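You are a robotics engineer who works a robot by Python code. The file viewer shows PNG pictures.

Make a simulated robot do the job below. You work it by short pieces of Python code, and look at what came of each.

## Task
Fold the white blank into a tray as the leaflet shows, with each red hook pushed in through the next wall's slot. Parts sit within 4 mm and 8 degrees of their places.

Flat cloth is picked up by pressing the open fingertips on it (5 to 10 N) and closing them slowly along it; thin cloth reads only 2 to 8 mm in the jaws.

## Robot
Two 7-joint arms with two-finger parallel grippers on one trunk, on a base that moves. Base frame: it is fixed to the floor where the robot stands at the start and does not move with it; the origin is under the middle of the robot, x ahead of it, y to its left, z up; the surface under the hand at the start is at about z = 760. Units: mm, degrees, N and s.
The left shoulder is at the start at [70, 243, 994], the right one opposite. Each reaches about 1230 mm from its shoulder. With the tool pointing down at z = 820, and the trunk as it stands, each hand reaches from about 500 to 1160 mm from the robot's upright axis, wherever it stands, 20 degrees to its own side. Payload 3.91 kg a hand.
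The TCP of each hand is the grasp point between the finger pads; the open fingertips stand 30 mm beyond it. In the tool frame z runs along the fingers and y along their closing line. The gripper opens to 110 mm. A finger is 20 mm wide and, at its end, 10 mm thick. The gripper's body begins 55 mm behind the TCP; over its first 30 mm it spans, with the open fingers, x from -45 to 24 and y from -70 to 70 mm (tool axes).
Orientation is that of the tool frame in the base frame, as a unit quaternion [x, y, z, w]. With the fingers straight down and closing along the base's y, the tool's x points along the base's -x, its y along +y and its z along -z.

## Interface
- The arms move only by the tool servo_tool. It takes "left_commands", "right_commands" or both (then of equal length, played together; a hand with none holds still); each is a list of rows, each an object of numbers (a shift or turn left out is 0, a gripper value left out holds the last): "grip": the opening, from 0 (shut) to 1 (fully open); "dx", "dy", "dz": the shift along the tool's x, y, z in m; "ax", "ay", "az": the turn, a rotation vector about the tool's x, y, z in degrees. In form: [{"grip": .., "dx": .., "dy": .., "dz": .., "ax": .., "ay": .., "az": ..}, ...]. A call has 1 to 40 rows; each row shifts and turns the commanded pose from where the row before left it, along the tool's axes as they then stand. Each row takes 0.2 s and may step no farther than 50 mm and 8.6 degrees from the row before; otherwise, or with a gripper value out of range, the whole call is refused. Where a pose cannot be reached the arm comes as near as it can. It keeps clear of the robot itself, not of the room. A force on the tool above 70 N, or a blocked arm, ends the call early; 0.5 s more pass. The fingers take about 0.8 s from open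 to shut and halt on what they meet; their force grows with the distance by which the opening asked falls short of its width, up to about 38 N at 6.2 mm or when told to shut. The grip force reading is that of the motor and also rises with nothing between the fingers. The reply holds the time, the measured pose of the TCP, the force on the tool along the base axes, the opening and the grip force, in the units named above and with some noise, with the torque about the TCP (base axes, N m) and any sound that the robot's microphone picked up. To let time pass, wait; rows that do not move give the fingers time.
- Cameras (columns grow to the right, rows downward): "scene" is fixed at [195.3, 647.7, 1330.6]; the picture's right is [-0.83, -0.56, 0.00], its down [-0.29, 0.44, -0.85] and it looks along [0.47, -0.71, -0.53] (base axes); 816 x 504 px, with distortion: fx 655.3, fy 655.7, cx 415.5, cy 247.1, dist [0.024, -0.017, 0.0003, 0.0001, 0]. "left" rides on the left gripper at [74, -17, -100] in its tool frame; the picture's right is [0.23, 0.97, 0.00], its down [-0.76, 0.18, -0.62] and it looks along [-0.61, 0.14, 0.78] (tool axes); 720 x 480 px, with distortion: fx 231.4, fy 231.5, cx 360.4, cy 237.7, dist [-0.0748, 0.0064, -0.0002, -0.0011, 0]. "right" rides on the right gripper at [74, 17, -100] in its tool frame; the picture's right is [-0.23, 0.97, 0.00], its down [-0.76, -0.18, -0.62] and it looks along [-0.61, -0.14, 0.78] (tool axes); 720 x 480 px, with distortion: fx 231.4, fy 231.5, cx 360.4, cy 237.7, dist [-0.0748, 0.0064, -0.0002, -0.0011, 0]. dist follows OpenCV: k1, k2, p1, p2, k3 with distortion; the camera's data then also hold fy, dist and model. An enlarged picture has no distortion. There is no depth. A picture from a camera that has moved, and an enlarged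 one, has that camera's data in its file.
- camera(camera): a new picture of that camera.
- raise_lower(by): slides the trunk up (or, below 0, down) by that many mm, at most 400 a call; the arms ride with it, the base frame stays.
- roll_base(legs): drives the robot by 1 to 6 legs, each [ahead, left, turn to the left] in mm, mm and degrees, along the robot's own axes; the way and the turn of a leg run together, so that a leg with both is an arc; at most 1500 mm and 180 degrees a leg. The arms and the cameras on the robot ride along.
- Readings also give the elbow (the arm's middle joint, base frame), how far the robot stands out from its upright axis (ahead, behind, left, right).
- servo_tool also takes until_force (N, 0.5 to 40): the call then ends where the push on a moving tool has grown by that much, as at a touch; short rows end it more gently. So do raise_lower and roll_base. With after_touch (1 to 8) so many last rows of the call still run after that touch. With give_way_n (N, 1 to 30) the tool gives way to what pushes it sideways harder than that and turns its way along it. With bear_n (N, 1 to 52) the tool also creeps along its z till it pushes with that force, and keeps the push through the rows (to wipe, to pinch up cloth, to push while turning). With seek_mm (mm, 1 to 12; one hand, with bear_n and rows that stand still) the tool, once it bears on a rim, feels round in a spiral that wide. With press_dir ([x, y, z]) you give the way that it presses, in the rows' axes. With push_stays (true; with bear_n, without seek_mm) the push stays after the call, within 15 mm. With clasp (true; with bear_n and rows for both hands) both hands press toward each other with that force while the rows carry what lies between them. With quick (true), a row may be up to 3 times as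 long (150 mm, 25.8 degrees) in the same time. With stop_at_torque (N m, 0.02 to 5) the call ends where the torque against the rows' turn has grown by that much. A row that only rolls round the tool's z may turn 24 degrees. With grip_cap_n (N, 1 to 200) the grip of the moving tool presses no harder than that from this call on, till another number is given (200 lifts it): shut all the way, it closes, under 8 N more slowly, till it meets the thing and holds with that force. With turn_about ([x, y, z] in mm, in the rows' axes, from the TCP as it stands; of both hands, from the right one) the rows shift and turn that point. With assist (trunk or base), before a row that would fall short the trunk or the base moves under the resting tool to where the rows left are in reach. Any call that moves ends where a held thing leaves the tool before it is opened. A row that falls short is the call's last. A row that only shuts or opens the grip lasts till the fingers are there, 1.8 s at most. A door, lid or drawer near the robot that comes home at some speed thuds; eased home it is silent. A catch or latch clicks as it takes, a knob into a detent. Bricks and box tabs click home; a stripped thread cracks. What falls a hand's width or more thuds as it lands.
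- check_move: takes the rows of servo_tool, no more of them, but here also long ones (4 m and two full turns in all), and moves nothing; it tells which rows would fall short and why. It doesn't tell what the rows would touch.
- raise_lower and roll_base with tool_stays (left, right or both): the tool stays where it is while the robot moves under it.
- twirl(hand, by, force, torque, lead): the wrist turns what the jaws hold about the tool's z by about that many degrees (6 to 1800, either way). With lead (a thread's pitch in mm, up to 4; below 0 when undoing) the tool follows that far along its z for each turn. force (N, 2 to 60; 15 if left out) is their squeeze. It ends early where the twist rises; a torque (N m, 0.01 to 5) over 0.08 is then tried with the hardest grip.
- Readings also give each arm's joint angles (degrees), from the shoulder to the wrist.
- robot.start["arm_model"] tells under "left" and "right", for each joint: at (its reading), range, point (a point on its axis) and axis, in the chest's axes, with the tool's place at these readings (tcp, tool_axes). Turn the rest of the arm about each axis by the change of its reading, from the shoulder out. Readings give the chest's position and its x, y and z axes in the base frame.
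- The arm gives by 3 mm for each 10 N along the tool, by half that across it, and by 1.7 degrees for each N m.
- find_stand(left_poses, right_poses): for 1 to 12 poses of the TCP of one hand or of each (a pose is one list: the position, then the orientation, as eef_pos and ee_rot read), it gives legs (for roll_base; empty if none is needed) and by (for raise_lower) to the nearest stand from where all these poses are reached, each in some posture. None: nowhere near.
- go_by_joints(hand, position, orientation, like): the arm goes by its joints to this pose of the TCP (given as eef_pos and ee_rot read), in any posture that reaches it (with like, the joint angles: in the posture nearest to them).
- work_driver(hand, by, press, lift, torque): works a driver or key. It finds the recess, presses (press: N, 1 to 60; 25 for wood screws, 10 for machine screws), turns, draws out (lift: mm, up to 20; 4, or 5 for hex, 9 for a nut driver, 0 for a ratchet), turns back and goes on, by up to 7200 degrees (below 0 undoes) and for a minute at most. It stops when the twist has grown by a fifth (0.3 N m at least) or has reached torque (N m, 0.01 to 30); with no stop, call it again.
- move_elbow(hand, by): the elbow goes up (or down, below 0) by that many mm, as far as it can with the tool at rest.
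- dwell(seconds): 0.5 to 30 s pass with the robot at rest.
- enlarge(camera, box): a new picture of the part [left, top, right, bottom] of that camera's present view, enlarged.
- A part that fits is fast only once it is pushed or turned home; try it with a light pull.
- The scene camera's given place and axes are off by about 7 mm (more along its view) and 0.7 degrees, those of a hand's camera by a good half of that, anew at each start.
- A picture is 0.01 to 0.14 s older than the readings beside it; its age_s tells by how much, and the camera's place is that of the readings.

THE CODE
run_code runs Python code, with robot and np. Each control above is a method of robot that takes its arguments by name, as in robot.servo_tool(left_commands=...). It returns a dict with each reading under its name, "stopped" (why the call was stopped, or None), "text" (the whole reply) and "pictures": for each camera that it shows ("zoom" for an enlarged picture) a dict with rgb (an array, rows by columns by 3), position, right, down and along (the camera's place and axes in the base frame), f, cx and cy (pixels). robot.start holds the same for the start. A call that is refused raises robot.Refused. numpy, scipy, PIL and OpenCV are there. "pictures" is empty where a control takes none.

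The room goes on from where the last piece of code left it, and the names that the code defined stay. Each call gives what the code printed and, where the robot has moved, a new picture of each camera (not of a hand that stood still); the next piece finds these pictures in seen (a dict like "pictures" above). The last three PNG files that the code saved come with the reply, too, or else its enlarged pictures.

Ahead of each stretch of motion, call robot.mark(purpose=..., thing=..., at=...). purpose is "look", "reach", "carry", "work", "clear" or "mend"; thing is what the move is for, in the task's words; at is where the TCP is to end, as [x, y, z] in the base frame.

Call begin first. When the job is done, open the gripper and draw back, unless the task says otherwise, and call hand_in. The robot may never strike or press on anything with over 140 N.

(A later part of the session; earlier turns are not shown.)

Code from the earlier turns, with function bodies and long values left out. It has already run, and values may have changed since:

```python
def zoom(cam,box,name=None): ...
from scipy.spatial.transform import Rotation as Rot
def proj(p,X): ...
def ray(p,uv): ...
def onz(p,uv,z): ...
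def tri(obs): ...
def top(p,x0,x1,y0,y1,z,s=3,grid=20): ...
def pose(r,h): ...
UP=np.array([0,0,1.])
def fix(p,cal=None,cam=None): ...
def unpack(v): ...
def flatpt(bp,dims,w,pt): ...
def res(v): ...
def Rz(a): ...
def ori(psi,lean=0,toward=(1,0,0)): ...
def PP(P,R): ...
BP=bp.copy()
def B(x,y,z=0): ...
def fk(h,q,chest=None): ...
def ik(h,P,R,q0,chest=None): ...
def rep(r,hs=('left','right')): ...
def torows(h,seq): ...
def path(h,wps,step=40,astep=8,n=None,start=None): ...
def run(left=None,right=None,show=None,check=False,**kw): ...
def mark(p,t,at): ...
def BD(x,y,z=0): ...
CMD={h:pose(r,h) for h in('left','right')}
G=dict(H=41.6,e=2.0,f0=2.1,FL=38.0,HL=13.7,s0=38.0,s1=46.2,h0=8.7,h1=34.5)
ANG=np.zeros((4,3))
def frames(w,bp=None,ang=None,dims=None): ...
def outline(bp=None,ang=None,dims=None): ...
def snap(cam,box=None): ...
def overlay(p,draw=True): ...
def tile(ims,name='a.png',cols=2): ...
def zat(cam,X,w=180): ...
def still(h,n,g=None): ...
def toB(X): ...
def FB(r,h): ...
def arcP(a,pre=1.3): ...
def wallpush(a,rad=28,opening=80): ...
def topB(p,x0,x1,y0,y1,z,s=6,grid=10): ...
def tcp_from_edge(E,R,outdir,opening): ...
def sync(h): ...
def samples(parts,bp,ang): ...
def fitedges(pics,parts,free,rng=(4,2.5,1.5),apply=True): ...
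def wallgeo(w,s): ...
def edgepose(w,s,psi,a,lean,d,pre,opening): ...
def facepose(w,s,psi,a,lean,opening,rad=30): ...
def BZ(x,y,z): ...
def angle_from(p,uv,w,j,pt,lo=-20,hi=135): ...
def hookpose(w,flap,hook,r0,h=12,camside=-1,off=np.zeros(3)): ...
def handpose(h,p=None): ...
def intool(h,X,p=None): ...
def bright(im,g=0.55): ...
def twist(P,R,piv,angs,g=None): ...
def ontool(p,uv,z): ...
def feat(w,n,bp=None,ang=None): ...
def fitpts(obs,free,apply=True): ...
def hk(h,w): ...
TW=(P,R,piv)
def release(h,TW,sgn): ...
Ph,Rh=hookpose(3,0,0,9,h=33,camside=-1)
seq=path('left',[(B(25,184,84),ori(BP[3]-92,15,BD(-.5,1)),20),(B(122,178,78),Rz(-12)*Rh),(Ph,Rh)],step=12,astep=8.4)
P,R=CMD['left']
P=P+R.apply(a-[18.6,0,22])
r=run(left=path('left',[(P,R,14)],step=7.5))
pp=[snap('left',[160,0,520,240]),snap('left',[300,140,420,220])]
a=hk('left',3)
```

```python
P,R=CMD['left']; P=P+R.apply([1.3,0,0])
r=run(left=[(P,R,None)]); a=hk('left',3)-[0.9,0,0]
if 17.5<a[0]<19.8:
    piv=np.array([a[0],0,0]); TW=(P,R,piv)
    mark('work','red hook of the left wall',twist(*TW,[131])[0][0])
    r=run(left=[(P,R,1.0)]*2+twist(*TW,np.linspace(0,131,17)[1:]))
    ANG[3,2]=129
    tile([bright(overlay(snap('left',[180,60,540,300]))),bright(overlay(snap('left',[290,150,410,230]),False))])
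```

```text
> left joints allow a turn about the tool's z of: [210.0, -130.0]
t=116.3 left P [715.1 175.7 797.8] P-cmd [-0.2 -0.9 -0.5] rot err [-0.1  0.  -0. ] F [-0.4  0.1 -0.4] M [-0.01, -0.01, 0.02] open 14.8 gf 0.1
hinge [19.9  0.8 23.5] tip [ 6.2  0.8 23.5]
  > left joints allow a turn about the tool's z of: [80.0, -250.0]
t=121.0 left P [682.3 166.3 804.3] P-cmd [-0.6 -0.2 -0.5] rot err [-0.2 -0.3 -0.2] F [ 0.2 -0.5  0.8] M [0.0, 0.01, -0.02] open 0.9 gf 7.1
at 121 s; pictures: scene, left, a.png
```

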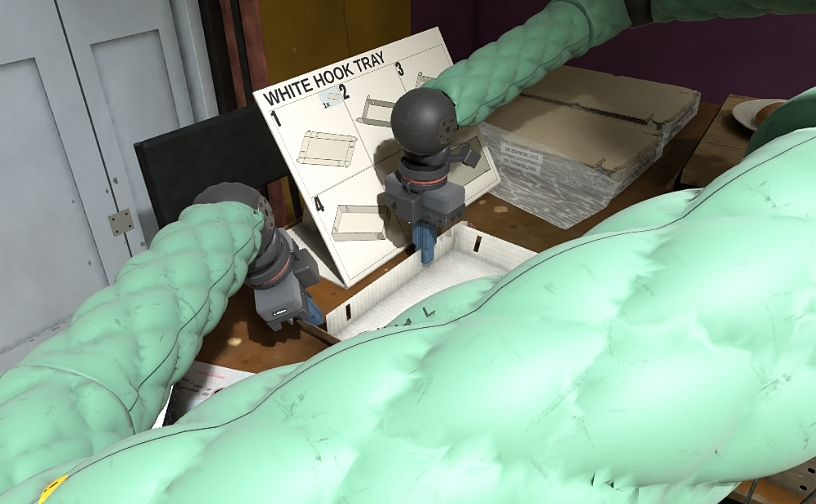

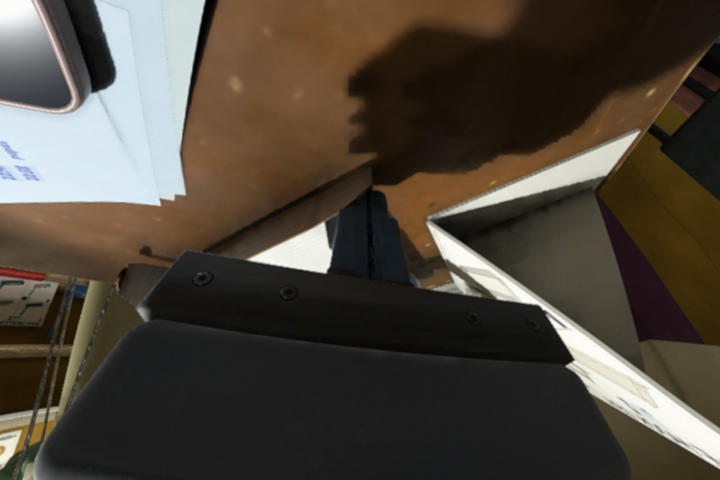

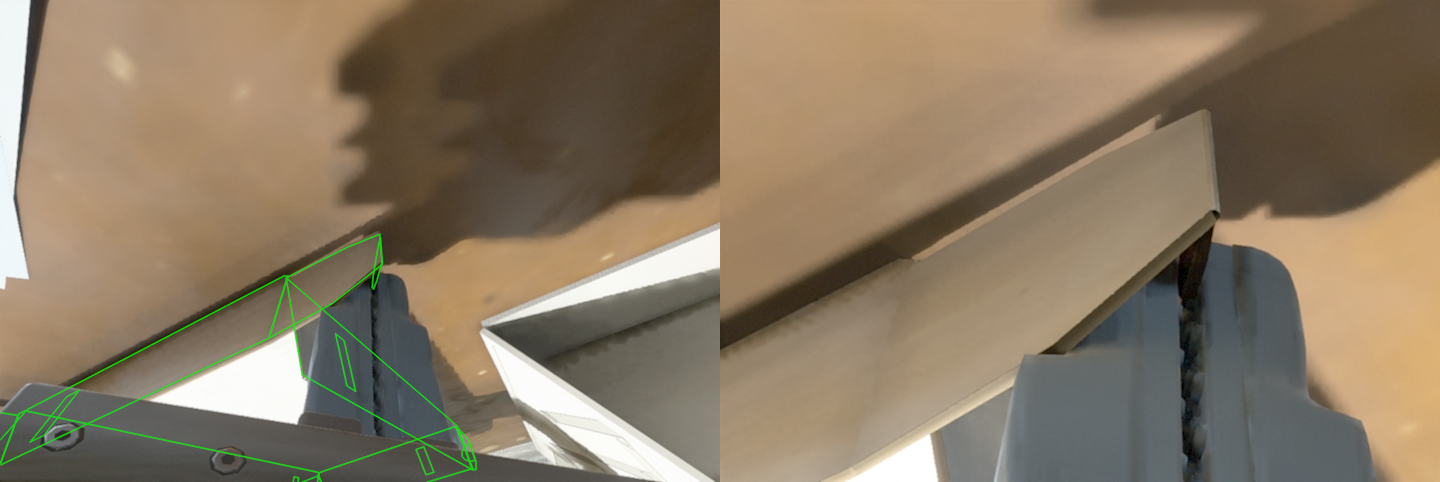

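```python
def cornerframe(w):
    f=frames(w); return f['O']+f['t']*(f['l']+G['f0']),f['t'],-f['n']
def vpose(w,E2,phi,g,ht=16,camside=-1):
    O,s,m=cornerframe(w); ph=np.radians(phi); c=s*np.cos(ph)+m*np.sin(ph); e=-s*np.sin(ph)+m*np.cos(ph)
    x=camside*e; z=-UP; R=Rot.from_matrix(np.stack([x,np.cross(z,x),z],1))
    return O+s*E2[0]+m*E2[1]-c*g/2-10*e+UP*(ht+30),R,g
def vstate(h,w,phi,g):
    O,s,m=cornerframe(w); ph=np.radians(phi); c=s*np.cos(ph)+m*np.sin(ph); e=-s*np.sin(ph)+m*np.cos(ph); P=handpose(h)[0]-O+10*e
    E1=P-c*g/2;E2=P+c*g/2; print('E1',np.array([E1@s,E1@m]),'E2',np.array([E2@s,E2@m]),'tip h',round(P[2]-30,1)); return np.array([E2@s,E2@m])
BP[0]+=0.8
P,R=CMD['left'];u=-R.apply([0,0,1])
seq=[(P+R.apply([0,1,0]),R,12),(P+R.apply([0,4,0])+u*3,R,12),(P+R.apply([0,5,0])+u*18,R,12),(P+R.apply([0,5,0])+u*34,R,12)]
mark('clear','red hook of the left wall',seq[-1][0])
r=run(left=seq)
ANG[3,2]=66
mark('reach','flap of the left wall',vpose(3,(20,-29),30,57.6)[0])
r=run(left=path('left',[vpose(3,(22,-27),30,57.6,48),vpose(3,(20,-29),30,57.6,18)],step=14))
mark('work','flap of the left wall',vpose(3,(0.5,28),30,57.6)[0])
r=run(left=[vpose(3,E,30,57.6) for E in((20,-23),(20,-14),(19,-4),(17.5,6),(16,14),(14.5,20),(13.5,24))])
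vstate('left',3,30,57.6)
ANG[3]=[84,63,66]
pp=[snap('left',[300,160,510,300]),snap('scene',[295,285,385,345])]
tile([bright(overlay(p),.7) for p in pp]+[bright(overlay(p,False),.7) for p in pp])
```

```text
> left joints allow a turn about the tool's z of: [80.0, -250.0]
t=122.2 left P [687.1 177.8 837. ] P-cmd [-0.6 -0.9  0.4] rot err [-0.1 -0.3 -0.2] F [ 0.7  0.  -0.1] M [0.0, 0.0, 0.01] open 11.9 gf 0.1
  > left joints allow a turn about the tool's z of: [110.0, -240.0]
t=124.0 left P [658.9 212.2 808.4] P-cmd [-1.3 -1.6 -0.4] rot err [0.  0.  0.1] F [-0.4  0.8 -0.7] M [-0.01, 0.01, 0.01] open 57.1 gf 0.0
  > left joints allow a turn about the tool's z of: [120.0, -250.0]
t=125.7 left P [647.6 161.3 804.1] P-cmd [-1.8 -0.2 -2.7] rot err [-0.  -0.2  0.1] F [1.1 0.4 0.7] M [0.04, 0.02, 0.05] open 57.0 gf 0.0
E1 [-38.6  -4.6] E2 [11.3 24.2] tip h 14.5
at 126 s; pictures: scene, left, a.png
```

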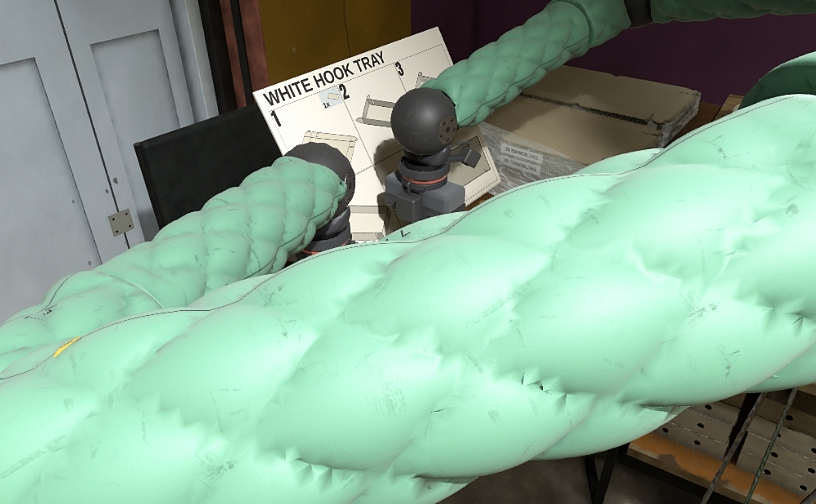

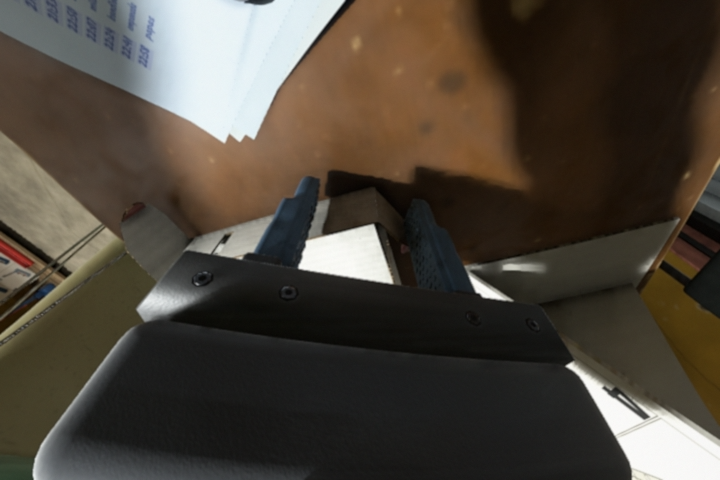

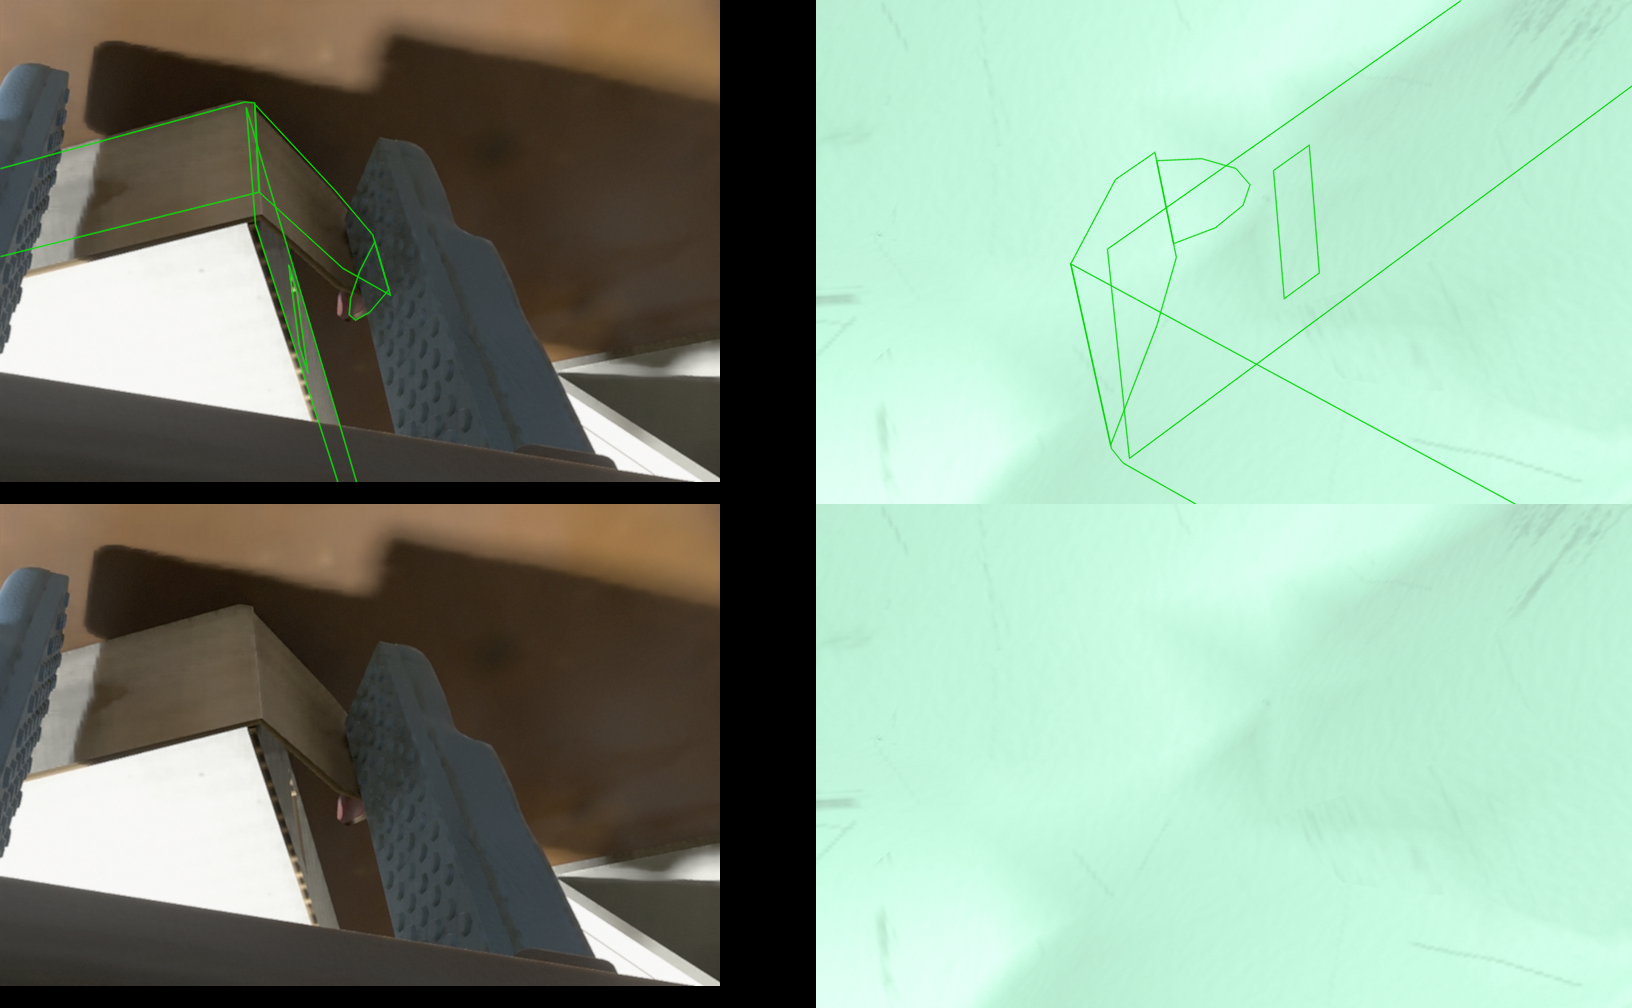

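```python
fitpts([(pp[0],3,dict(ft=(260,219),fr=(252,104),tip=(341,305),sh=(332,277))),(pp[0],0,dict(corner=(253,225)))],['x','y',(3,0),(3,1),(3,2)])
def entry(w):
    fb=frames((w+1)%4)
    for a in np.arange(40,95,.25):
        A=ANG.copy();A[w,1]=a;X=feat(w,'tip',ang=A)-fb['O']
        if X@fb['m']>-0.8: print('flap',a,'tip meets wall at',round(X@fb['t']+fb['l'],1),'height',round(X@fb['u'],1),'slot 37.4..45.6');return
entry(3)
p=snap('left',[355,205,445,275])
tile([bright(overlay(p),.5),bright(overlay(p,False),.5)])
```

```text
rms 0.51 BP [565.5  29.  760.8  -4.7] ANG [[90.0, 0.0, 64.0], [67.0, 0.0, 68.0], [70.0, 0.0, 64.0], [91.0, 64.0, 65.0]]
flap 76.0 tip meets wall at 46.0 height 18.4 slot 37.4..45.6
at 126 s; pictures: a.png
```

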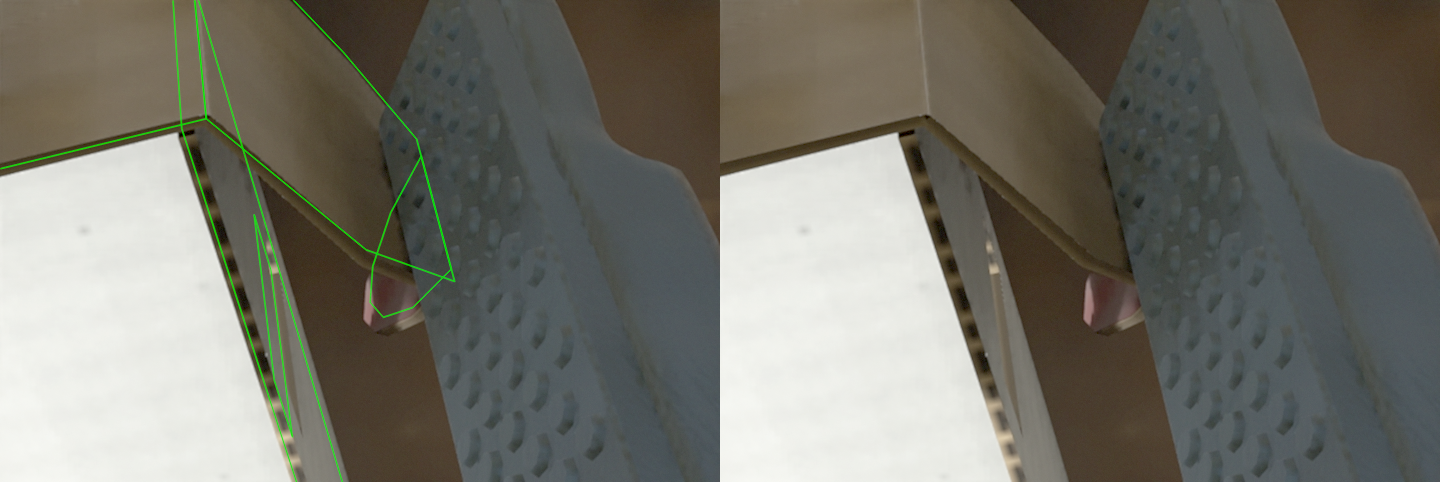

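```python
r=run(left=[vpose(3,E,30,57.6) for E in((12,22.8),(10,22.4),(8,22.4),(6.5,22.6))],show=['left','right'])
vstate('left',3,30,57.6)
ANG[3]=[85,80,65]
pp=[snap('left',[320,170,470,280]),snap('left',[355,205,445,275])]
tile([bright(overlay(pp[0]),.5),bright(overlay(pp[1],False),.5)])
```

```text
> left joints allow a turn about the tool's z of: [120.0, -250.0]
t=126.7 left P [640.8 162.9 805.2] P-cmd [-1.  -1.5 -1.6] rot err [-0.1 -0.2  0.1] F [-0.5  0.1  0.6] M [0.0, -0.01, 0.01] open 57.1 gf 0.2
t=126.7 right P [636.6 -43.7 807.7] P-cmd [ 0.2  3.9 -1.1] rot err [ 0.   0.  -0.1] F [0.2 0.6 2.2] M [-0.04, 0.09, 0.04] open 0.0 gf 37.5
E1 [-44.6  -6.2] E2 [ 5.2 22.6] tip h 15.2
at 127 s; pictures: scene, left, a.png
```

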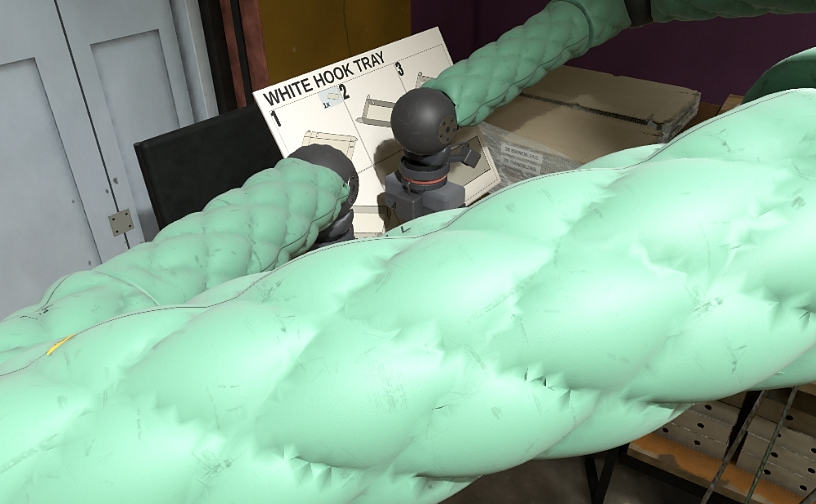

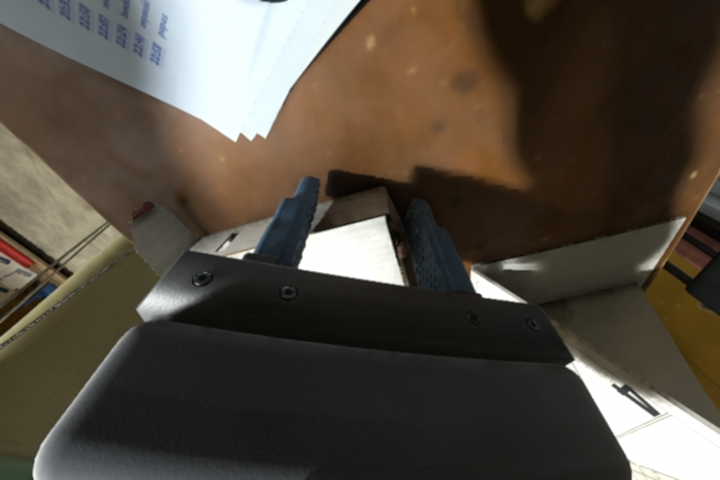

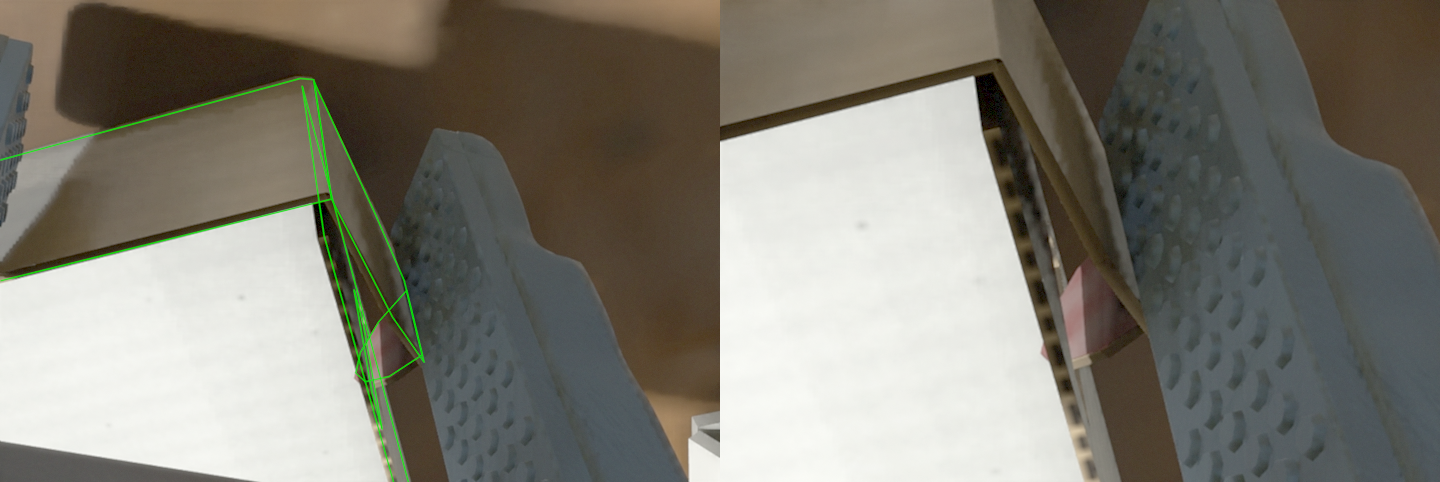

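```python
r=run(left=[vpose(3,E,30,57.6) for E in((5,24),(3.2,25.2),(1.6,25.8),(0.3,26),(0.3,26))],show=['left','right'])
vstate('left',3,30,57.6)
ANG[3]=[90,90,65]
pp=[snap('left',[320,170,470,280]),snap('left',[355,205,445,275])]
tile([bright(overlay(pp[0]),.5),bright(overlay(pp[1],False),.5)])
```

```text
> left joints allow a turn about the tool's z of: [120.0, -240.0]
  > heard: click
t=127.8 left P [634.5 161.5 806.2] P-cmd [-0.8 -0.1 -0.6] rot err [-0.  -0.2  0.1] F [0.6 0.6 0.3] M [0.05, -0.01, 0.04] open 57.1 gf 0.8
t=127.8 right P [636.4 -43.7 807.7] P-cmd [ 0.   3.9 -1.1] rot err [0. 0. 0.] F [-1.6 -1.1  1.7] M [0.08, 0.13, 0.13] open 0.0 gf 37.1
E1 [-50.   -2.2] E2 [-0.2 26.6] tip h 14.4
at 128 s; pictures: scene, left, a.png
```

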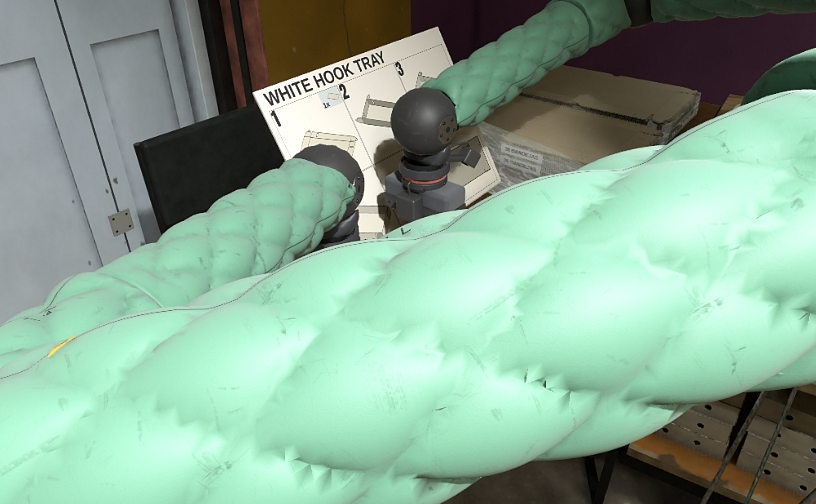

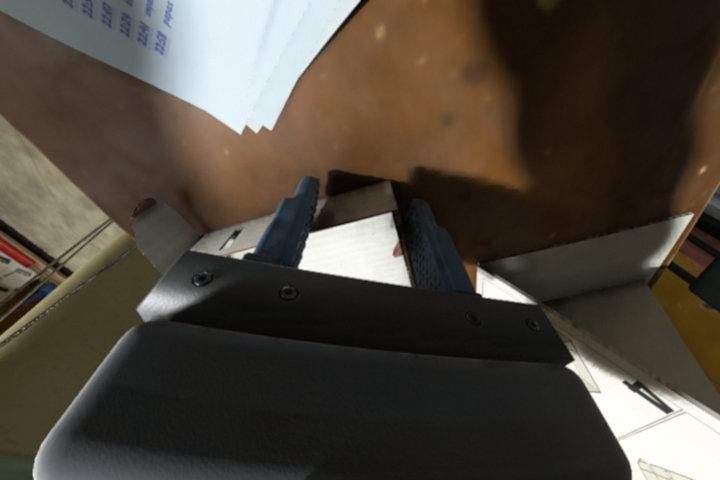

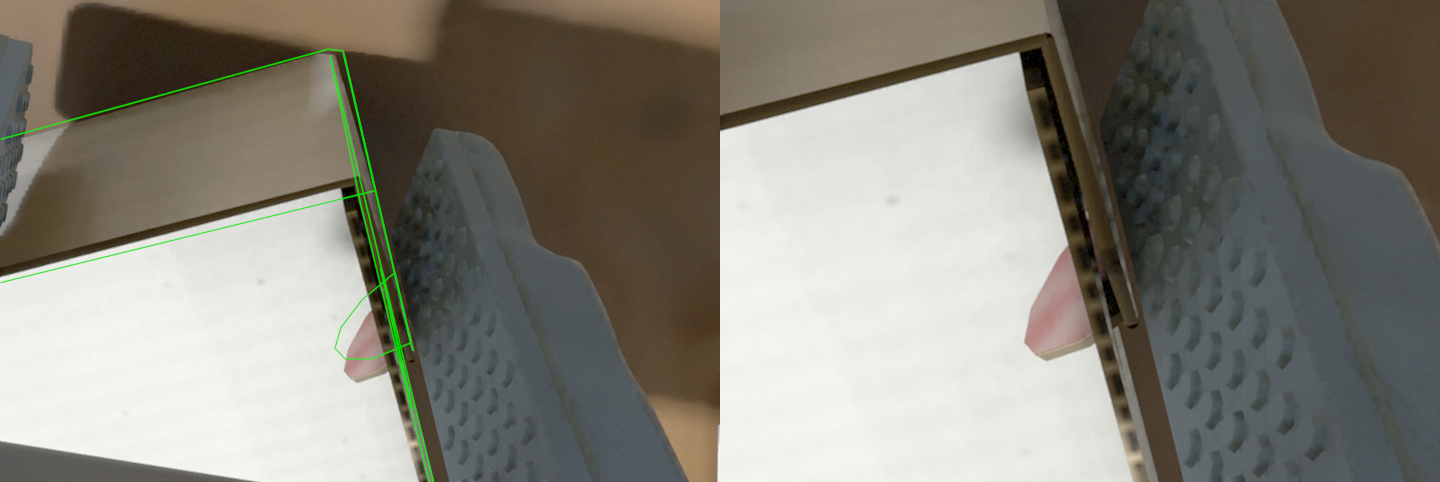

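```python
fitpts([(pp[0],3,dict(ft=(360,181),fr=(336,56),tip=(348,372),hh=(410,359))),(pp[0],0,dict(corner=(352,212)))],['x','y',(3,0),(3,1),(3,2)])
mark('clear','flap of the left wall',vpose(3,(10,18),30,57.6,46)[0])
r=run(left=[vpose(3,E,30,57.6,h) for E,h in(((4,24),16),((9,20),20),((10,19),34),((10,19),48))])
pp=[snap('left',[320,170,440,250]),snap('left',[340,185,420,245])]
tile([bright(overlay(pp[0]),.5),bright(overlay(pp[1],False),.5)])
```

```text
rms 0.19 BP [564.2  28.4 760.8  -4.7] ANG [[90.0, 0.0, 64.0], [67.0, 0.0, 68.0], [70.0, 0.0, 64.0], [86.0, 89.0, 49.0]]
  > left joints allow a turn about the tool's z of: [120.0, -230.0]
t=129.0 left P [643.1 167.9 839.3] P-cmd [-1.1  0.7  0.5] rot err [-0.1 -0.2  0.1] F [0.6 0.  0.1] M [-0.02, 0.02, 0.01] open 57.1 gf 0.0
at 129 s; pictures: scene, left, a.png
```

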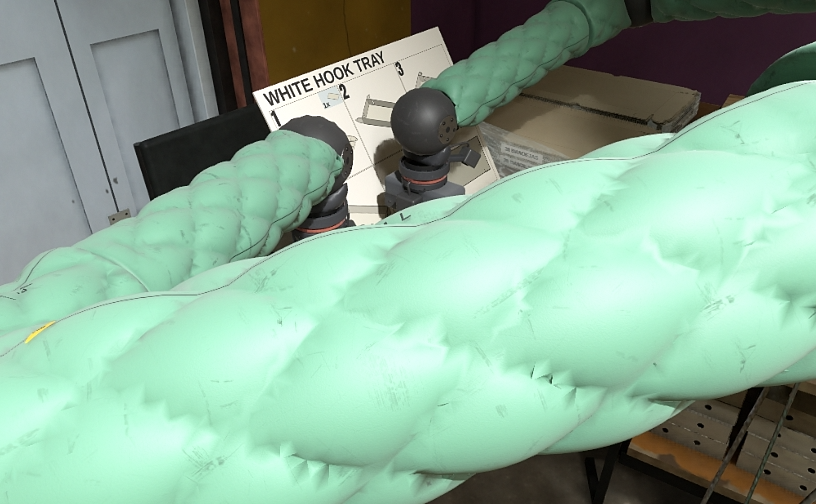

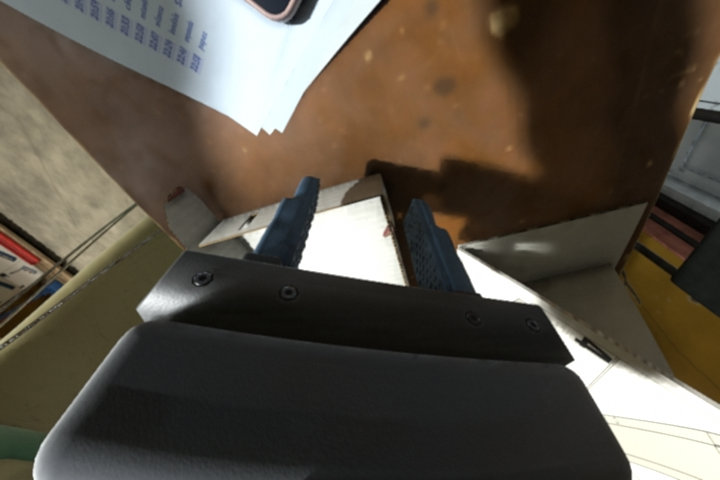

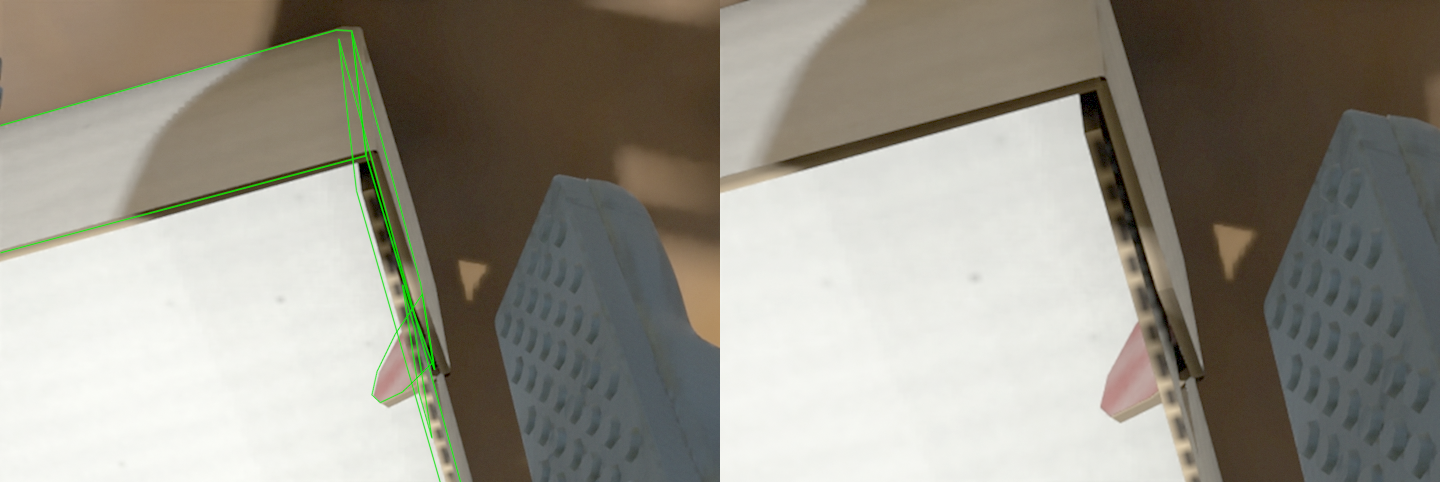

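```python
BP[:]=[565.3,28.3,760.8,-4.7];ANG[3]=[86,88,49]
mark('reach','flap of the near wall',vpose(2,(20,-26),30,57.6)[0])
seq=path('left',[vpose(2,(21,-22),30,57.6,48),vpose(2,(20,-26),30,57.6,18)],step=16,astep=8.4)
sw=[vpose(2,E,30,57.6) for E in((20,-20),(20,-12),(19,-3),(17.5,6),(16,14),(14.5,19.5),(13,22))]
run(left=seq+sw,check=True)
r=run(left=seq)
mark('work','flap of the near wall',vpose(2,(0.5,28),30,57.6)[0])
r=run(left=sw,show=['left','right'])
vstate('left',2,30,57.6)
ANG[2]=[87,62,64]
pp=[snap('left',[320,170,470,280]),snap('left',[355,205,445,275])]
tile([bright(overlay(pp[0]),.5),bright(overlay(pp[1],False),.5)])
```

```text
every row is in reach
  > left joints allow a turn about the tool's z of: [230.0, -130.0]
t=132.2 left P [450.5 181.9 807.9] P-cmd [-1.7  0.8 -0.9] rot err [ 0.1 -0.  -0.2] F [-0.4  0.   0.1] M [0.04, 0.0, -0.01] open 57.1 gf 0.1
  > left joints allow a turn about the tool's z of: [230.0, -140.0]
t=133.8 left P [498.4 170.6 807.2] P-cmd [-1.   0.5  0.4] rot err [ 0.1 -0.  -0.2] F [ 0.1 -0.4  0. ] M [0.0, 0.02, 0.0] open 57.0 gf 0.0
t=133.8 right P [636.8 -43.6 807.7] P-cmd [ 0.4  4.  -1.1] rot err [-0.1  0.1 -0.2] F [1.1 0.5 1.7] M [0.01, 0.06, -0.08] open 0.0 gf 36.7
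E1 [-37.4  -8.8] E2 [12.5 20. ] tip h 18.1
at 134 s; pictures: scene, left, a.png
```

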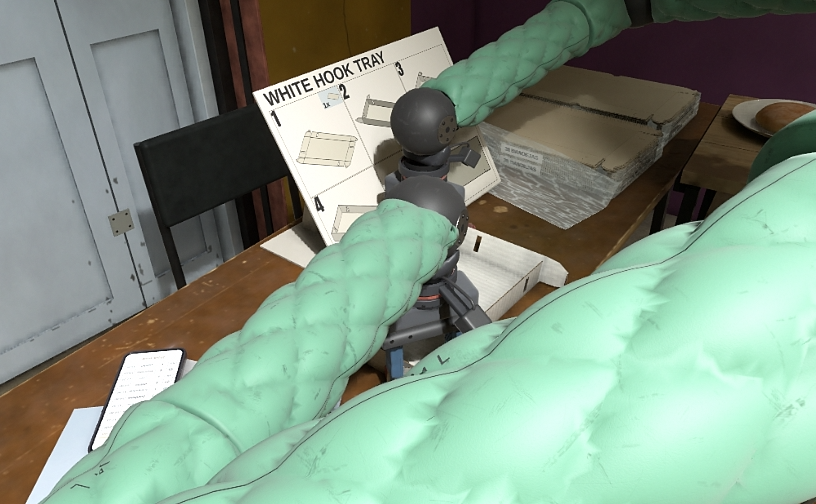

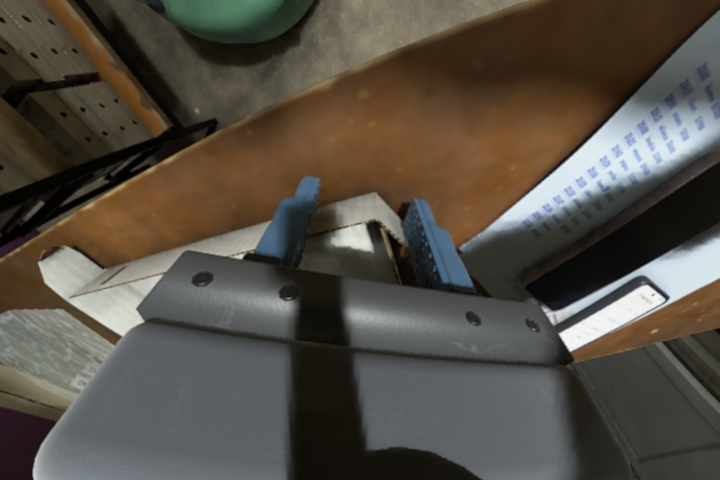

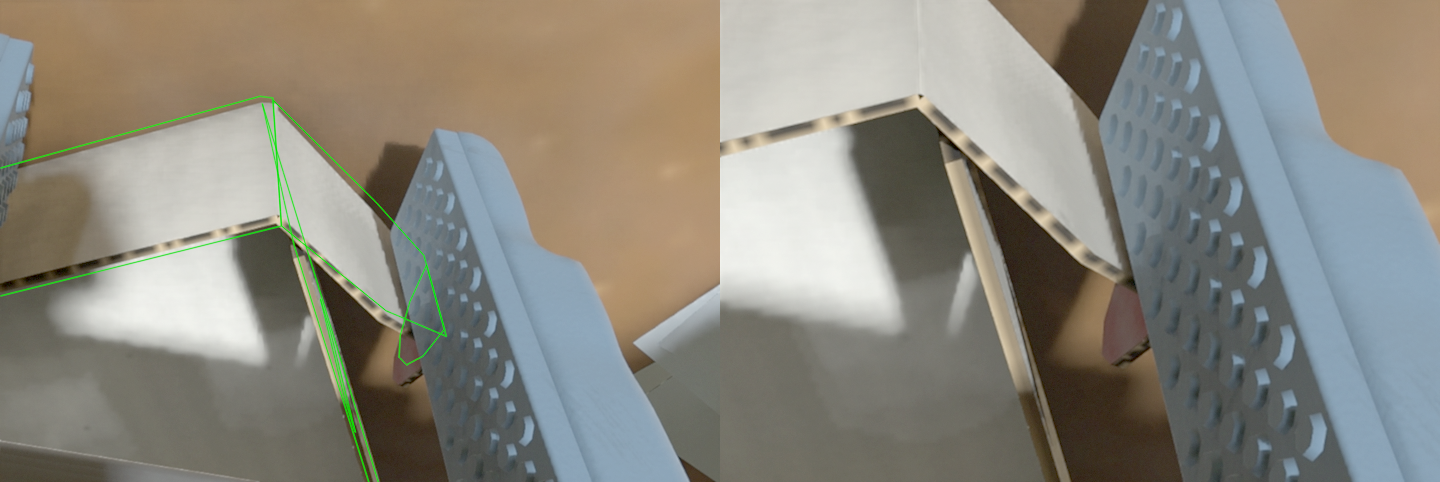

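```python
fitpts([(pp[0],2,dict(ft=(279,219),fr=(274,105),tip=(397,378),sh=(379,318))),(pp[0],3,dict(corner=(299,258)))],['x','y',(2,0),(2,1),(2,2),(3,0)])
entry(2)
```

```text
rms 0.2 BP [566.8  28.2 760.8  -4.7] ANG [[90.0, 0.0, 64.0], [67.0, 0.0, 68.0], [84.0, 65.0, 56.0], [86.0, 88.0, 49.0]]
flap 75.5 tip meets wall at 44.6 height 24.7 slot 37.4..45.6
at 134 s; pictures: none, as the robot has not moved
```

```python
BP[:]=[565.3,28.3,760.8,-4.7]
r=run(left=[vpose(2,E,30,57.6) for E in((11,22),(9,22.2),(6.8,22.6))],show=['left','right'])
vstate('left',2,30,57.6)
ANG[2]=[82,80,58]
pp=[snap('left',[320,170,470,280]),snap('left',[355,205,445,275])]
tile([bright(overlay(pp[0]),.5),bright(overlay(pp[1],False),.5)])
```

```text
> left joints allow a turn about the tool's z of: [230.0, -140.0]
t=134.7 left P [498.6 164.4 808.6] P-cmd [-0.9  0.5  1.8] rot err [ 0.1 -0.  -0.2] F [-0.7  0.5 -0.2] M [0.01, 0.02, 0.03] open 57.1 gf 0.9
t=134.7 right P [636.7 -43.7 807.7] P-cmd [ 0.3  3.9 -1.1] rot err [ 0.   0.  -0.2] F [-0.4  0.6  0.8] M [0.05, 0.08, -0.05] open 0.0 gf 37.6
E1 [-41.8  -8.2] E2 [ 8.1 20.6] tip h 18.0
at 135 s; pictures: scene, left, a.png
```

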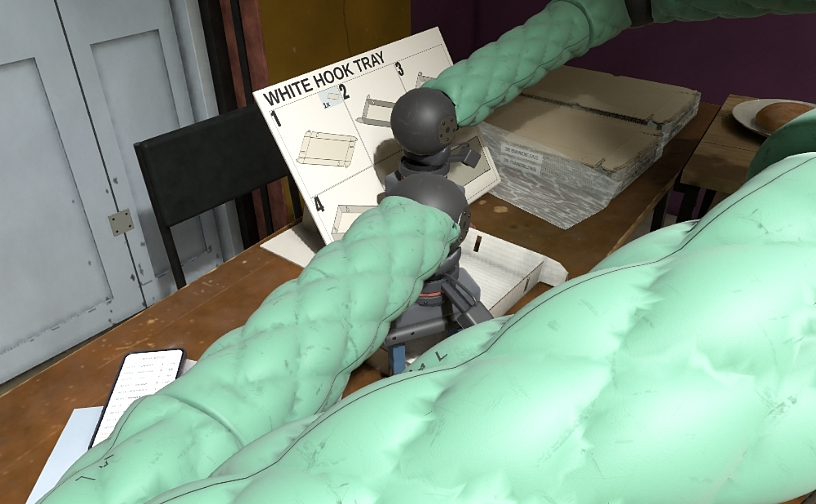

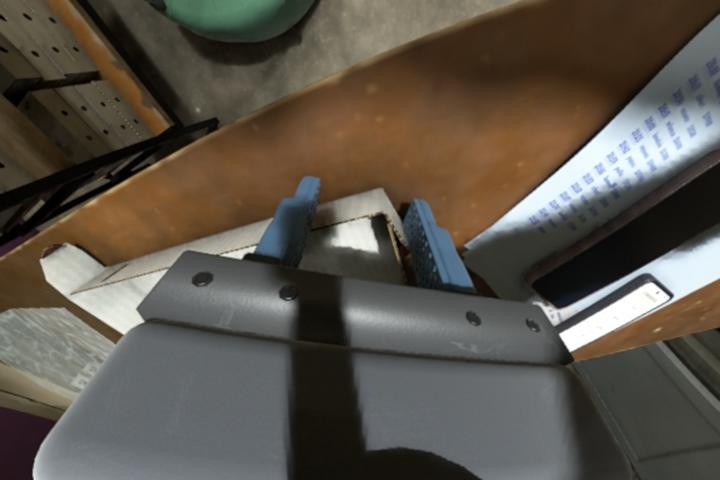

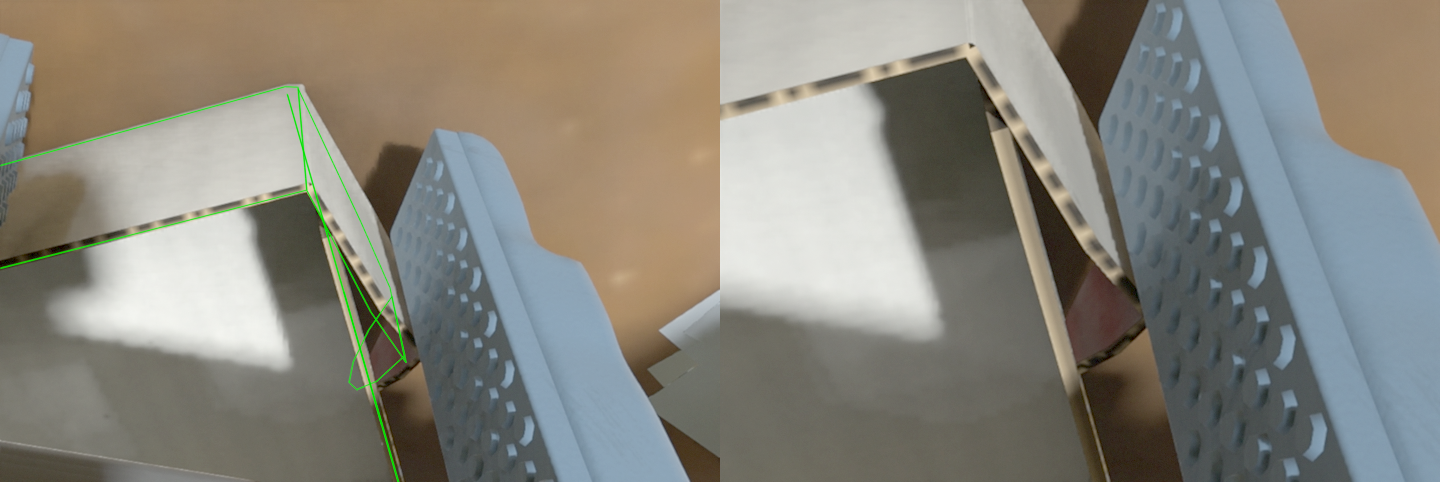

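```python
r=run(left=[vpose(2,E,30,57.6) for E in((5.5,22.9),(4.2,23.4))])
vstate('left',2,30,57.6)
ANG[2]=[82,82,58]
pp=[snap('left',[320,170,470,280]),snap('left',[355,205,445,275])]
tile([bright(overlay(pp[0]),.5),bright(overlay(pp[1],False),.5)])
```

```text
> left joints allow a turn about the tool's z of: [230.0, -140.0]
t=135.5 left P [498.5 160.3 806.8] P-cmd [-1.6 -1.   0. ] rot err [ 0.1 -0.  -0.2] F [-0.4  0.  -0.2] M [-0.01, -0.02, 0.03] open 57.1 gf 0.5
E1 [-44.6  -7.2] E2 [ 5.3 21.6] tip h 16.1
at 135 s; pictures: scene, a.png
```

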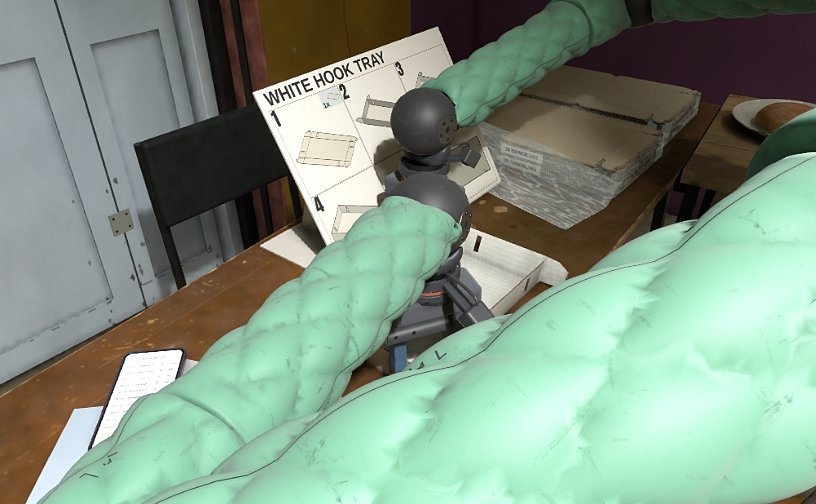

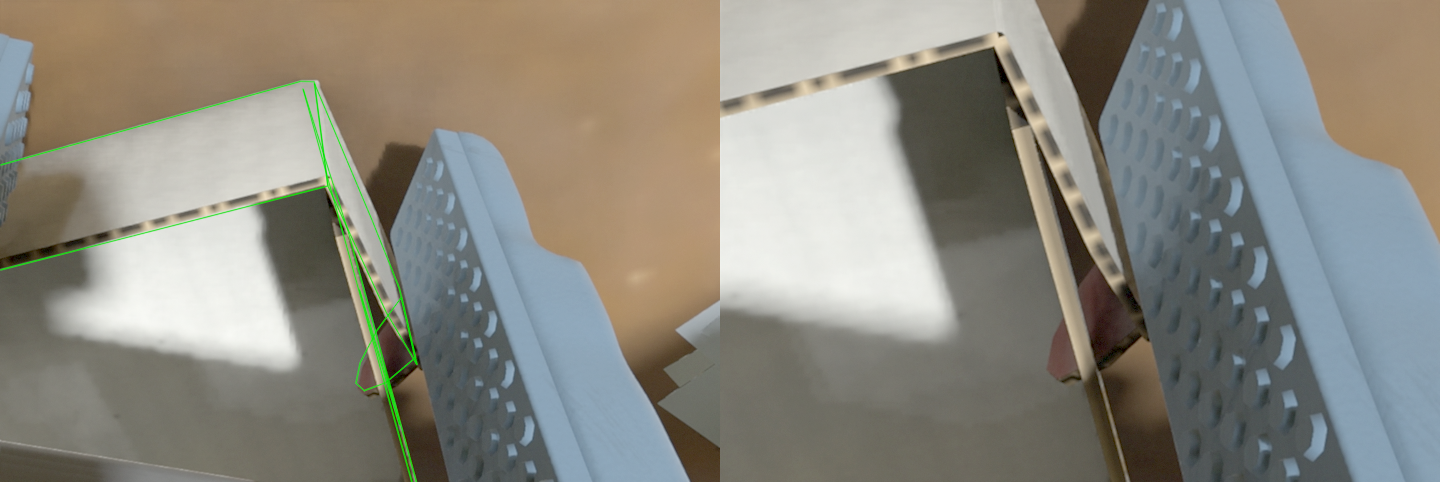

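```python
r=run(left=[vpose(2,E,30,57.6) for E in((4,26),(3.5,28.5),(2,29.3),(0.5,29.5),(-0.8,29.5),(-0.8,29.5))],show=['left','right'])
vstate('left',2,30,57.6)
ANG[2]=[90,90,58]
pp=[snap('left',[320,170,470,280]),snap('left',[355,205,445,275])]
tile([bright(overlay(pp[0]),.5),bright(overlay(pp[1],False),.5)])
```

```text
> left joints allow a turn about the tool's z of: [230.0, -140.0]
  > heard: click
t=136.7 left P [504.9 156.3 807.1] P-cmd [-0.9  0.5  0.3] rot err [ 0.3  0.  -0.2] F [-0.8  3.1 -0.1] M [0.0, 0.01, 0.06] open 57.5 gf 0.6
t=136.7 right P [637.  -44.2 807.7] P-cmd [ 0.6  3.4 -1.1] rot err [-0.1 -0.1 -0.2] F [ 0.8 -2.4  1.4] M [0.01, 0.08, 0.01] open 0.0 gf 36.8
E1 [-49.1  -1.1] E2 [ 0.8 27.7] tip h 16.1
at 137 s; pictures: scene, left, a.png
```

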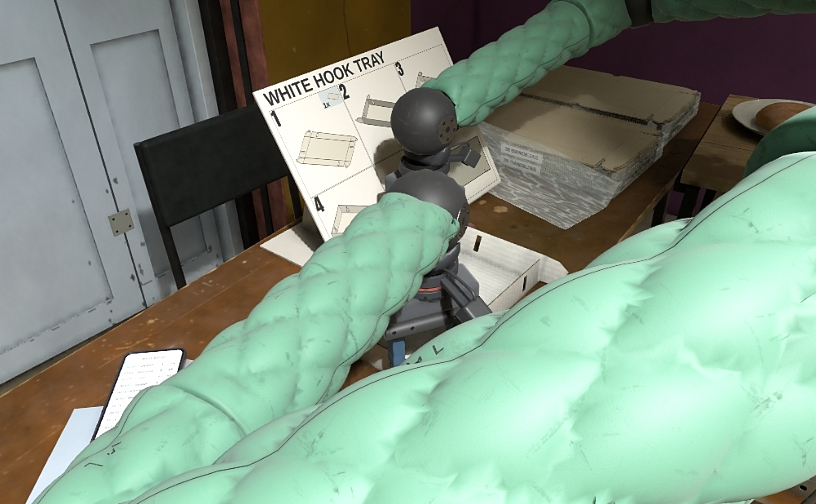

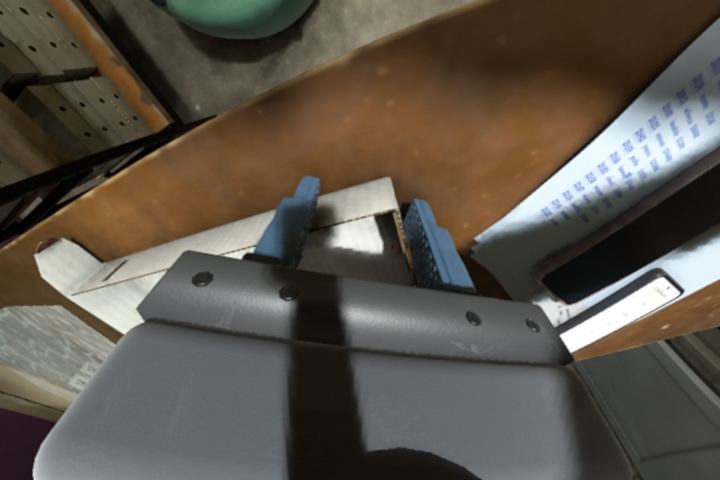

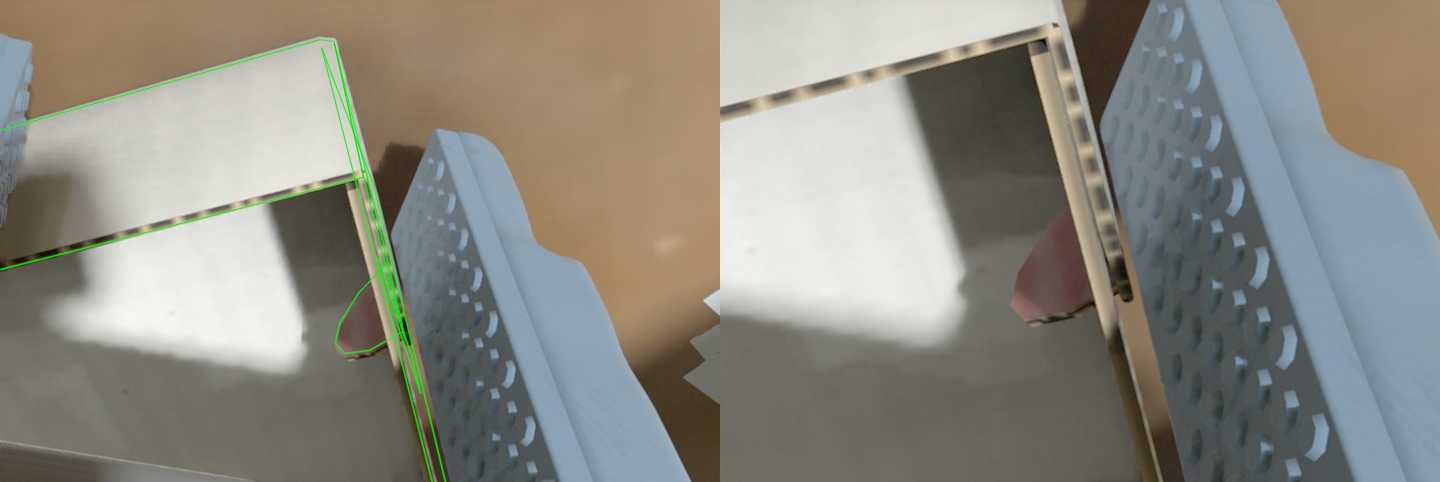

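```python
ANG[3,0]=90
mark('clear','flap of the near wall',vpose(2,(6,22),30,57.6,48)[0])
r=run(left=[vpose(2,E,30,57.6,h) for E,h in(((3,26),16),((7,22),22),((7,22),36),((6,22),48))])
pp=[snap('left',[320,160,470,260]),snap('left',[345,180,425,240])]
tile([bright(overlay(pp[0]),.5),bright(overlay(pp[1],False),.5)])
```

```text
> left joints allow a turn about the tool's z of: [230.0, -130.0]
t=137.9 left P [497.6 162.7 837.7] P-cmd [-1.2 -0.5 -1.1] rot err [ 0.1 -0.  -0.2] F [0.8 0.  0.7] M [-0.02, 0.0, 0.01] open 57.1 gf 0.1
at 138 s; pictures: scene, left, a.png
```

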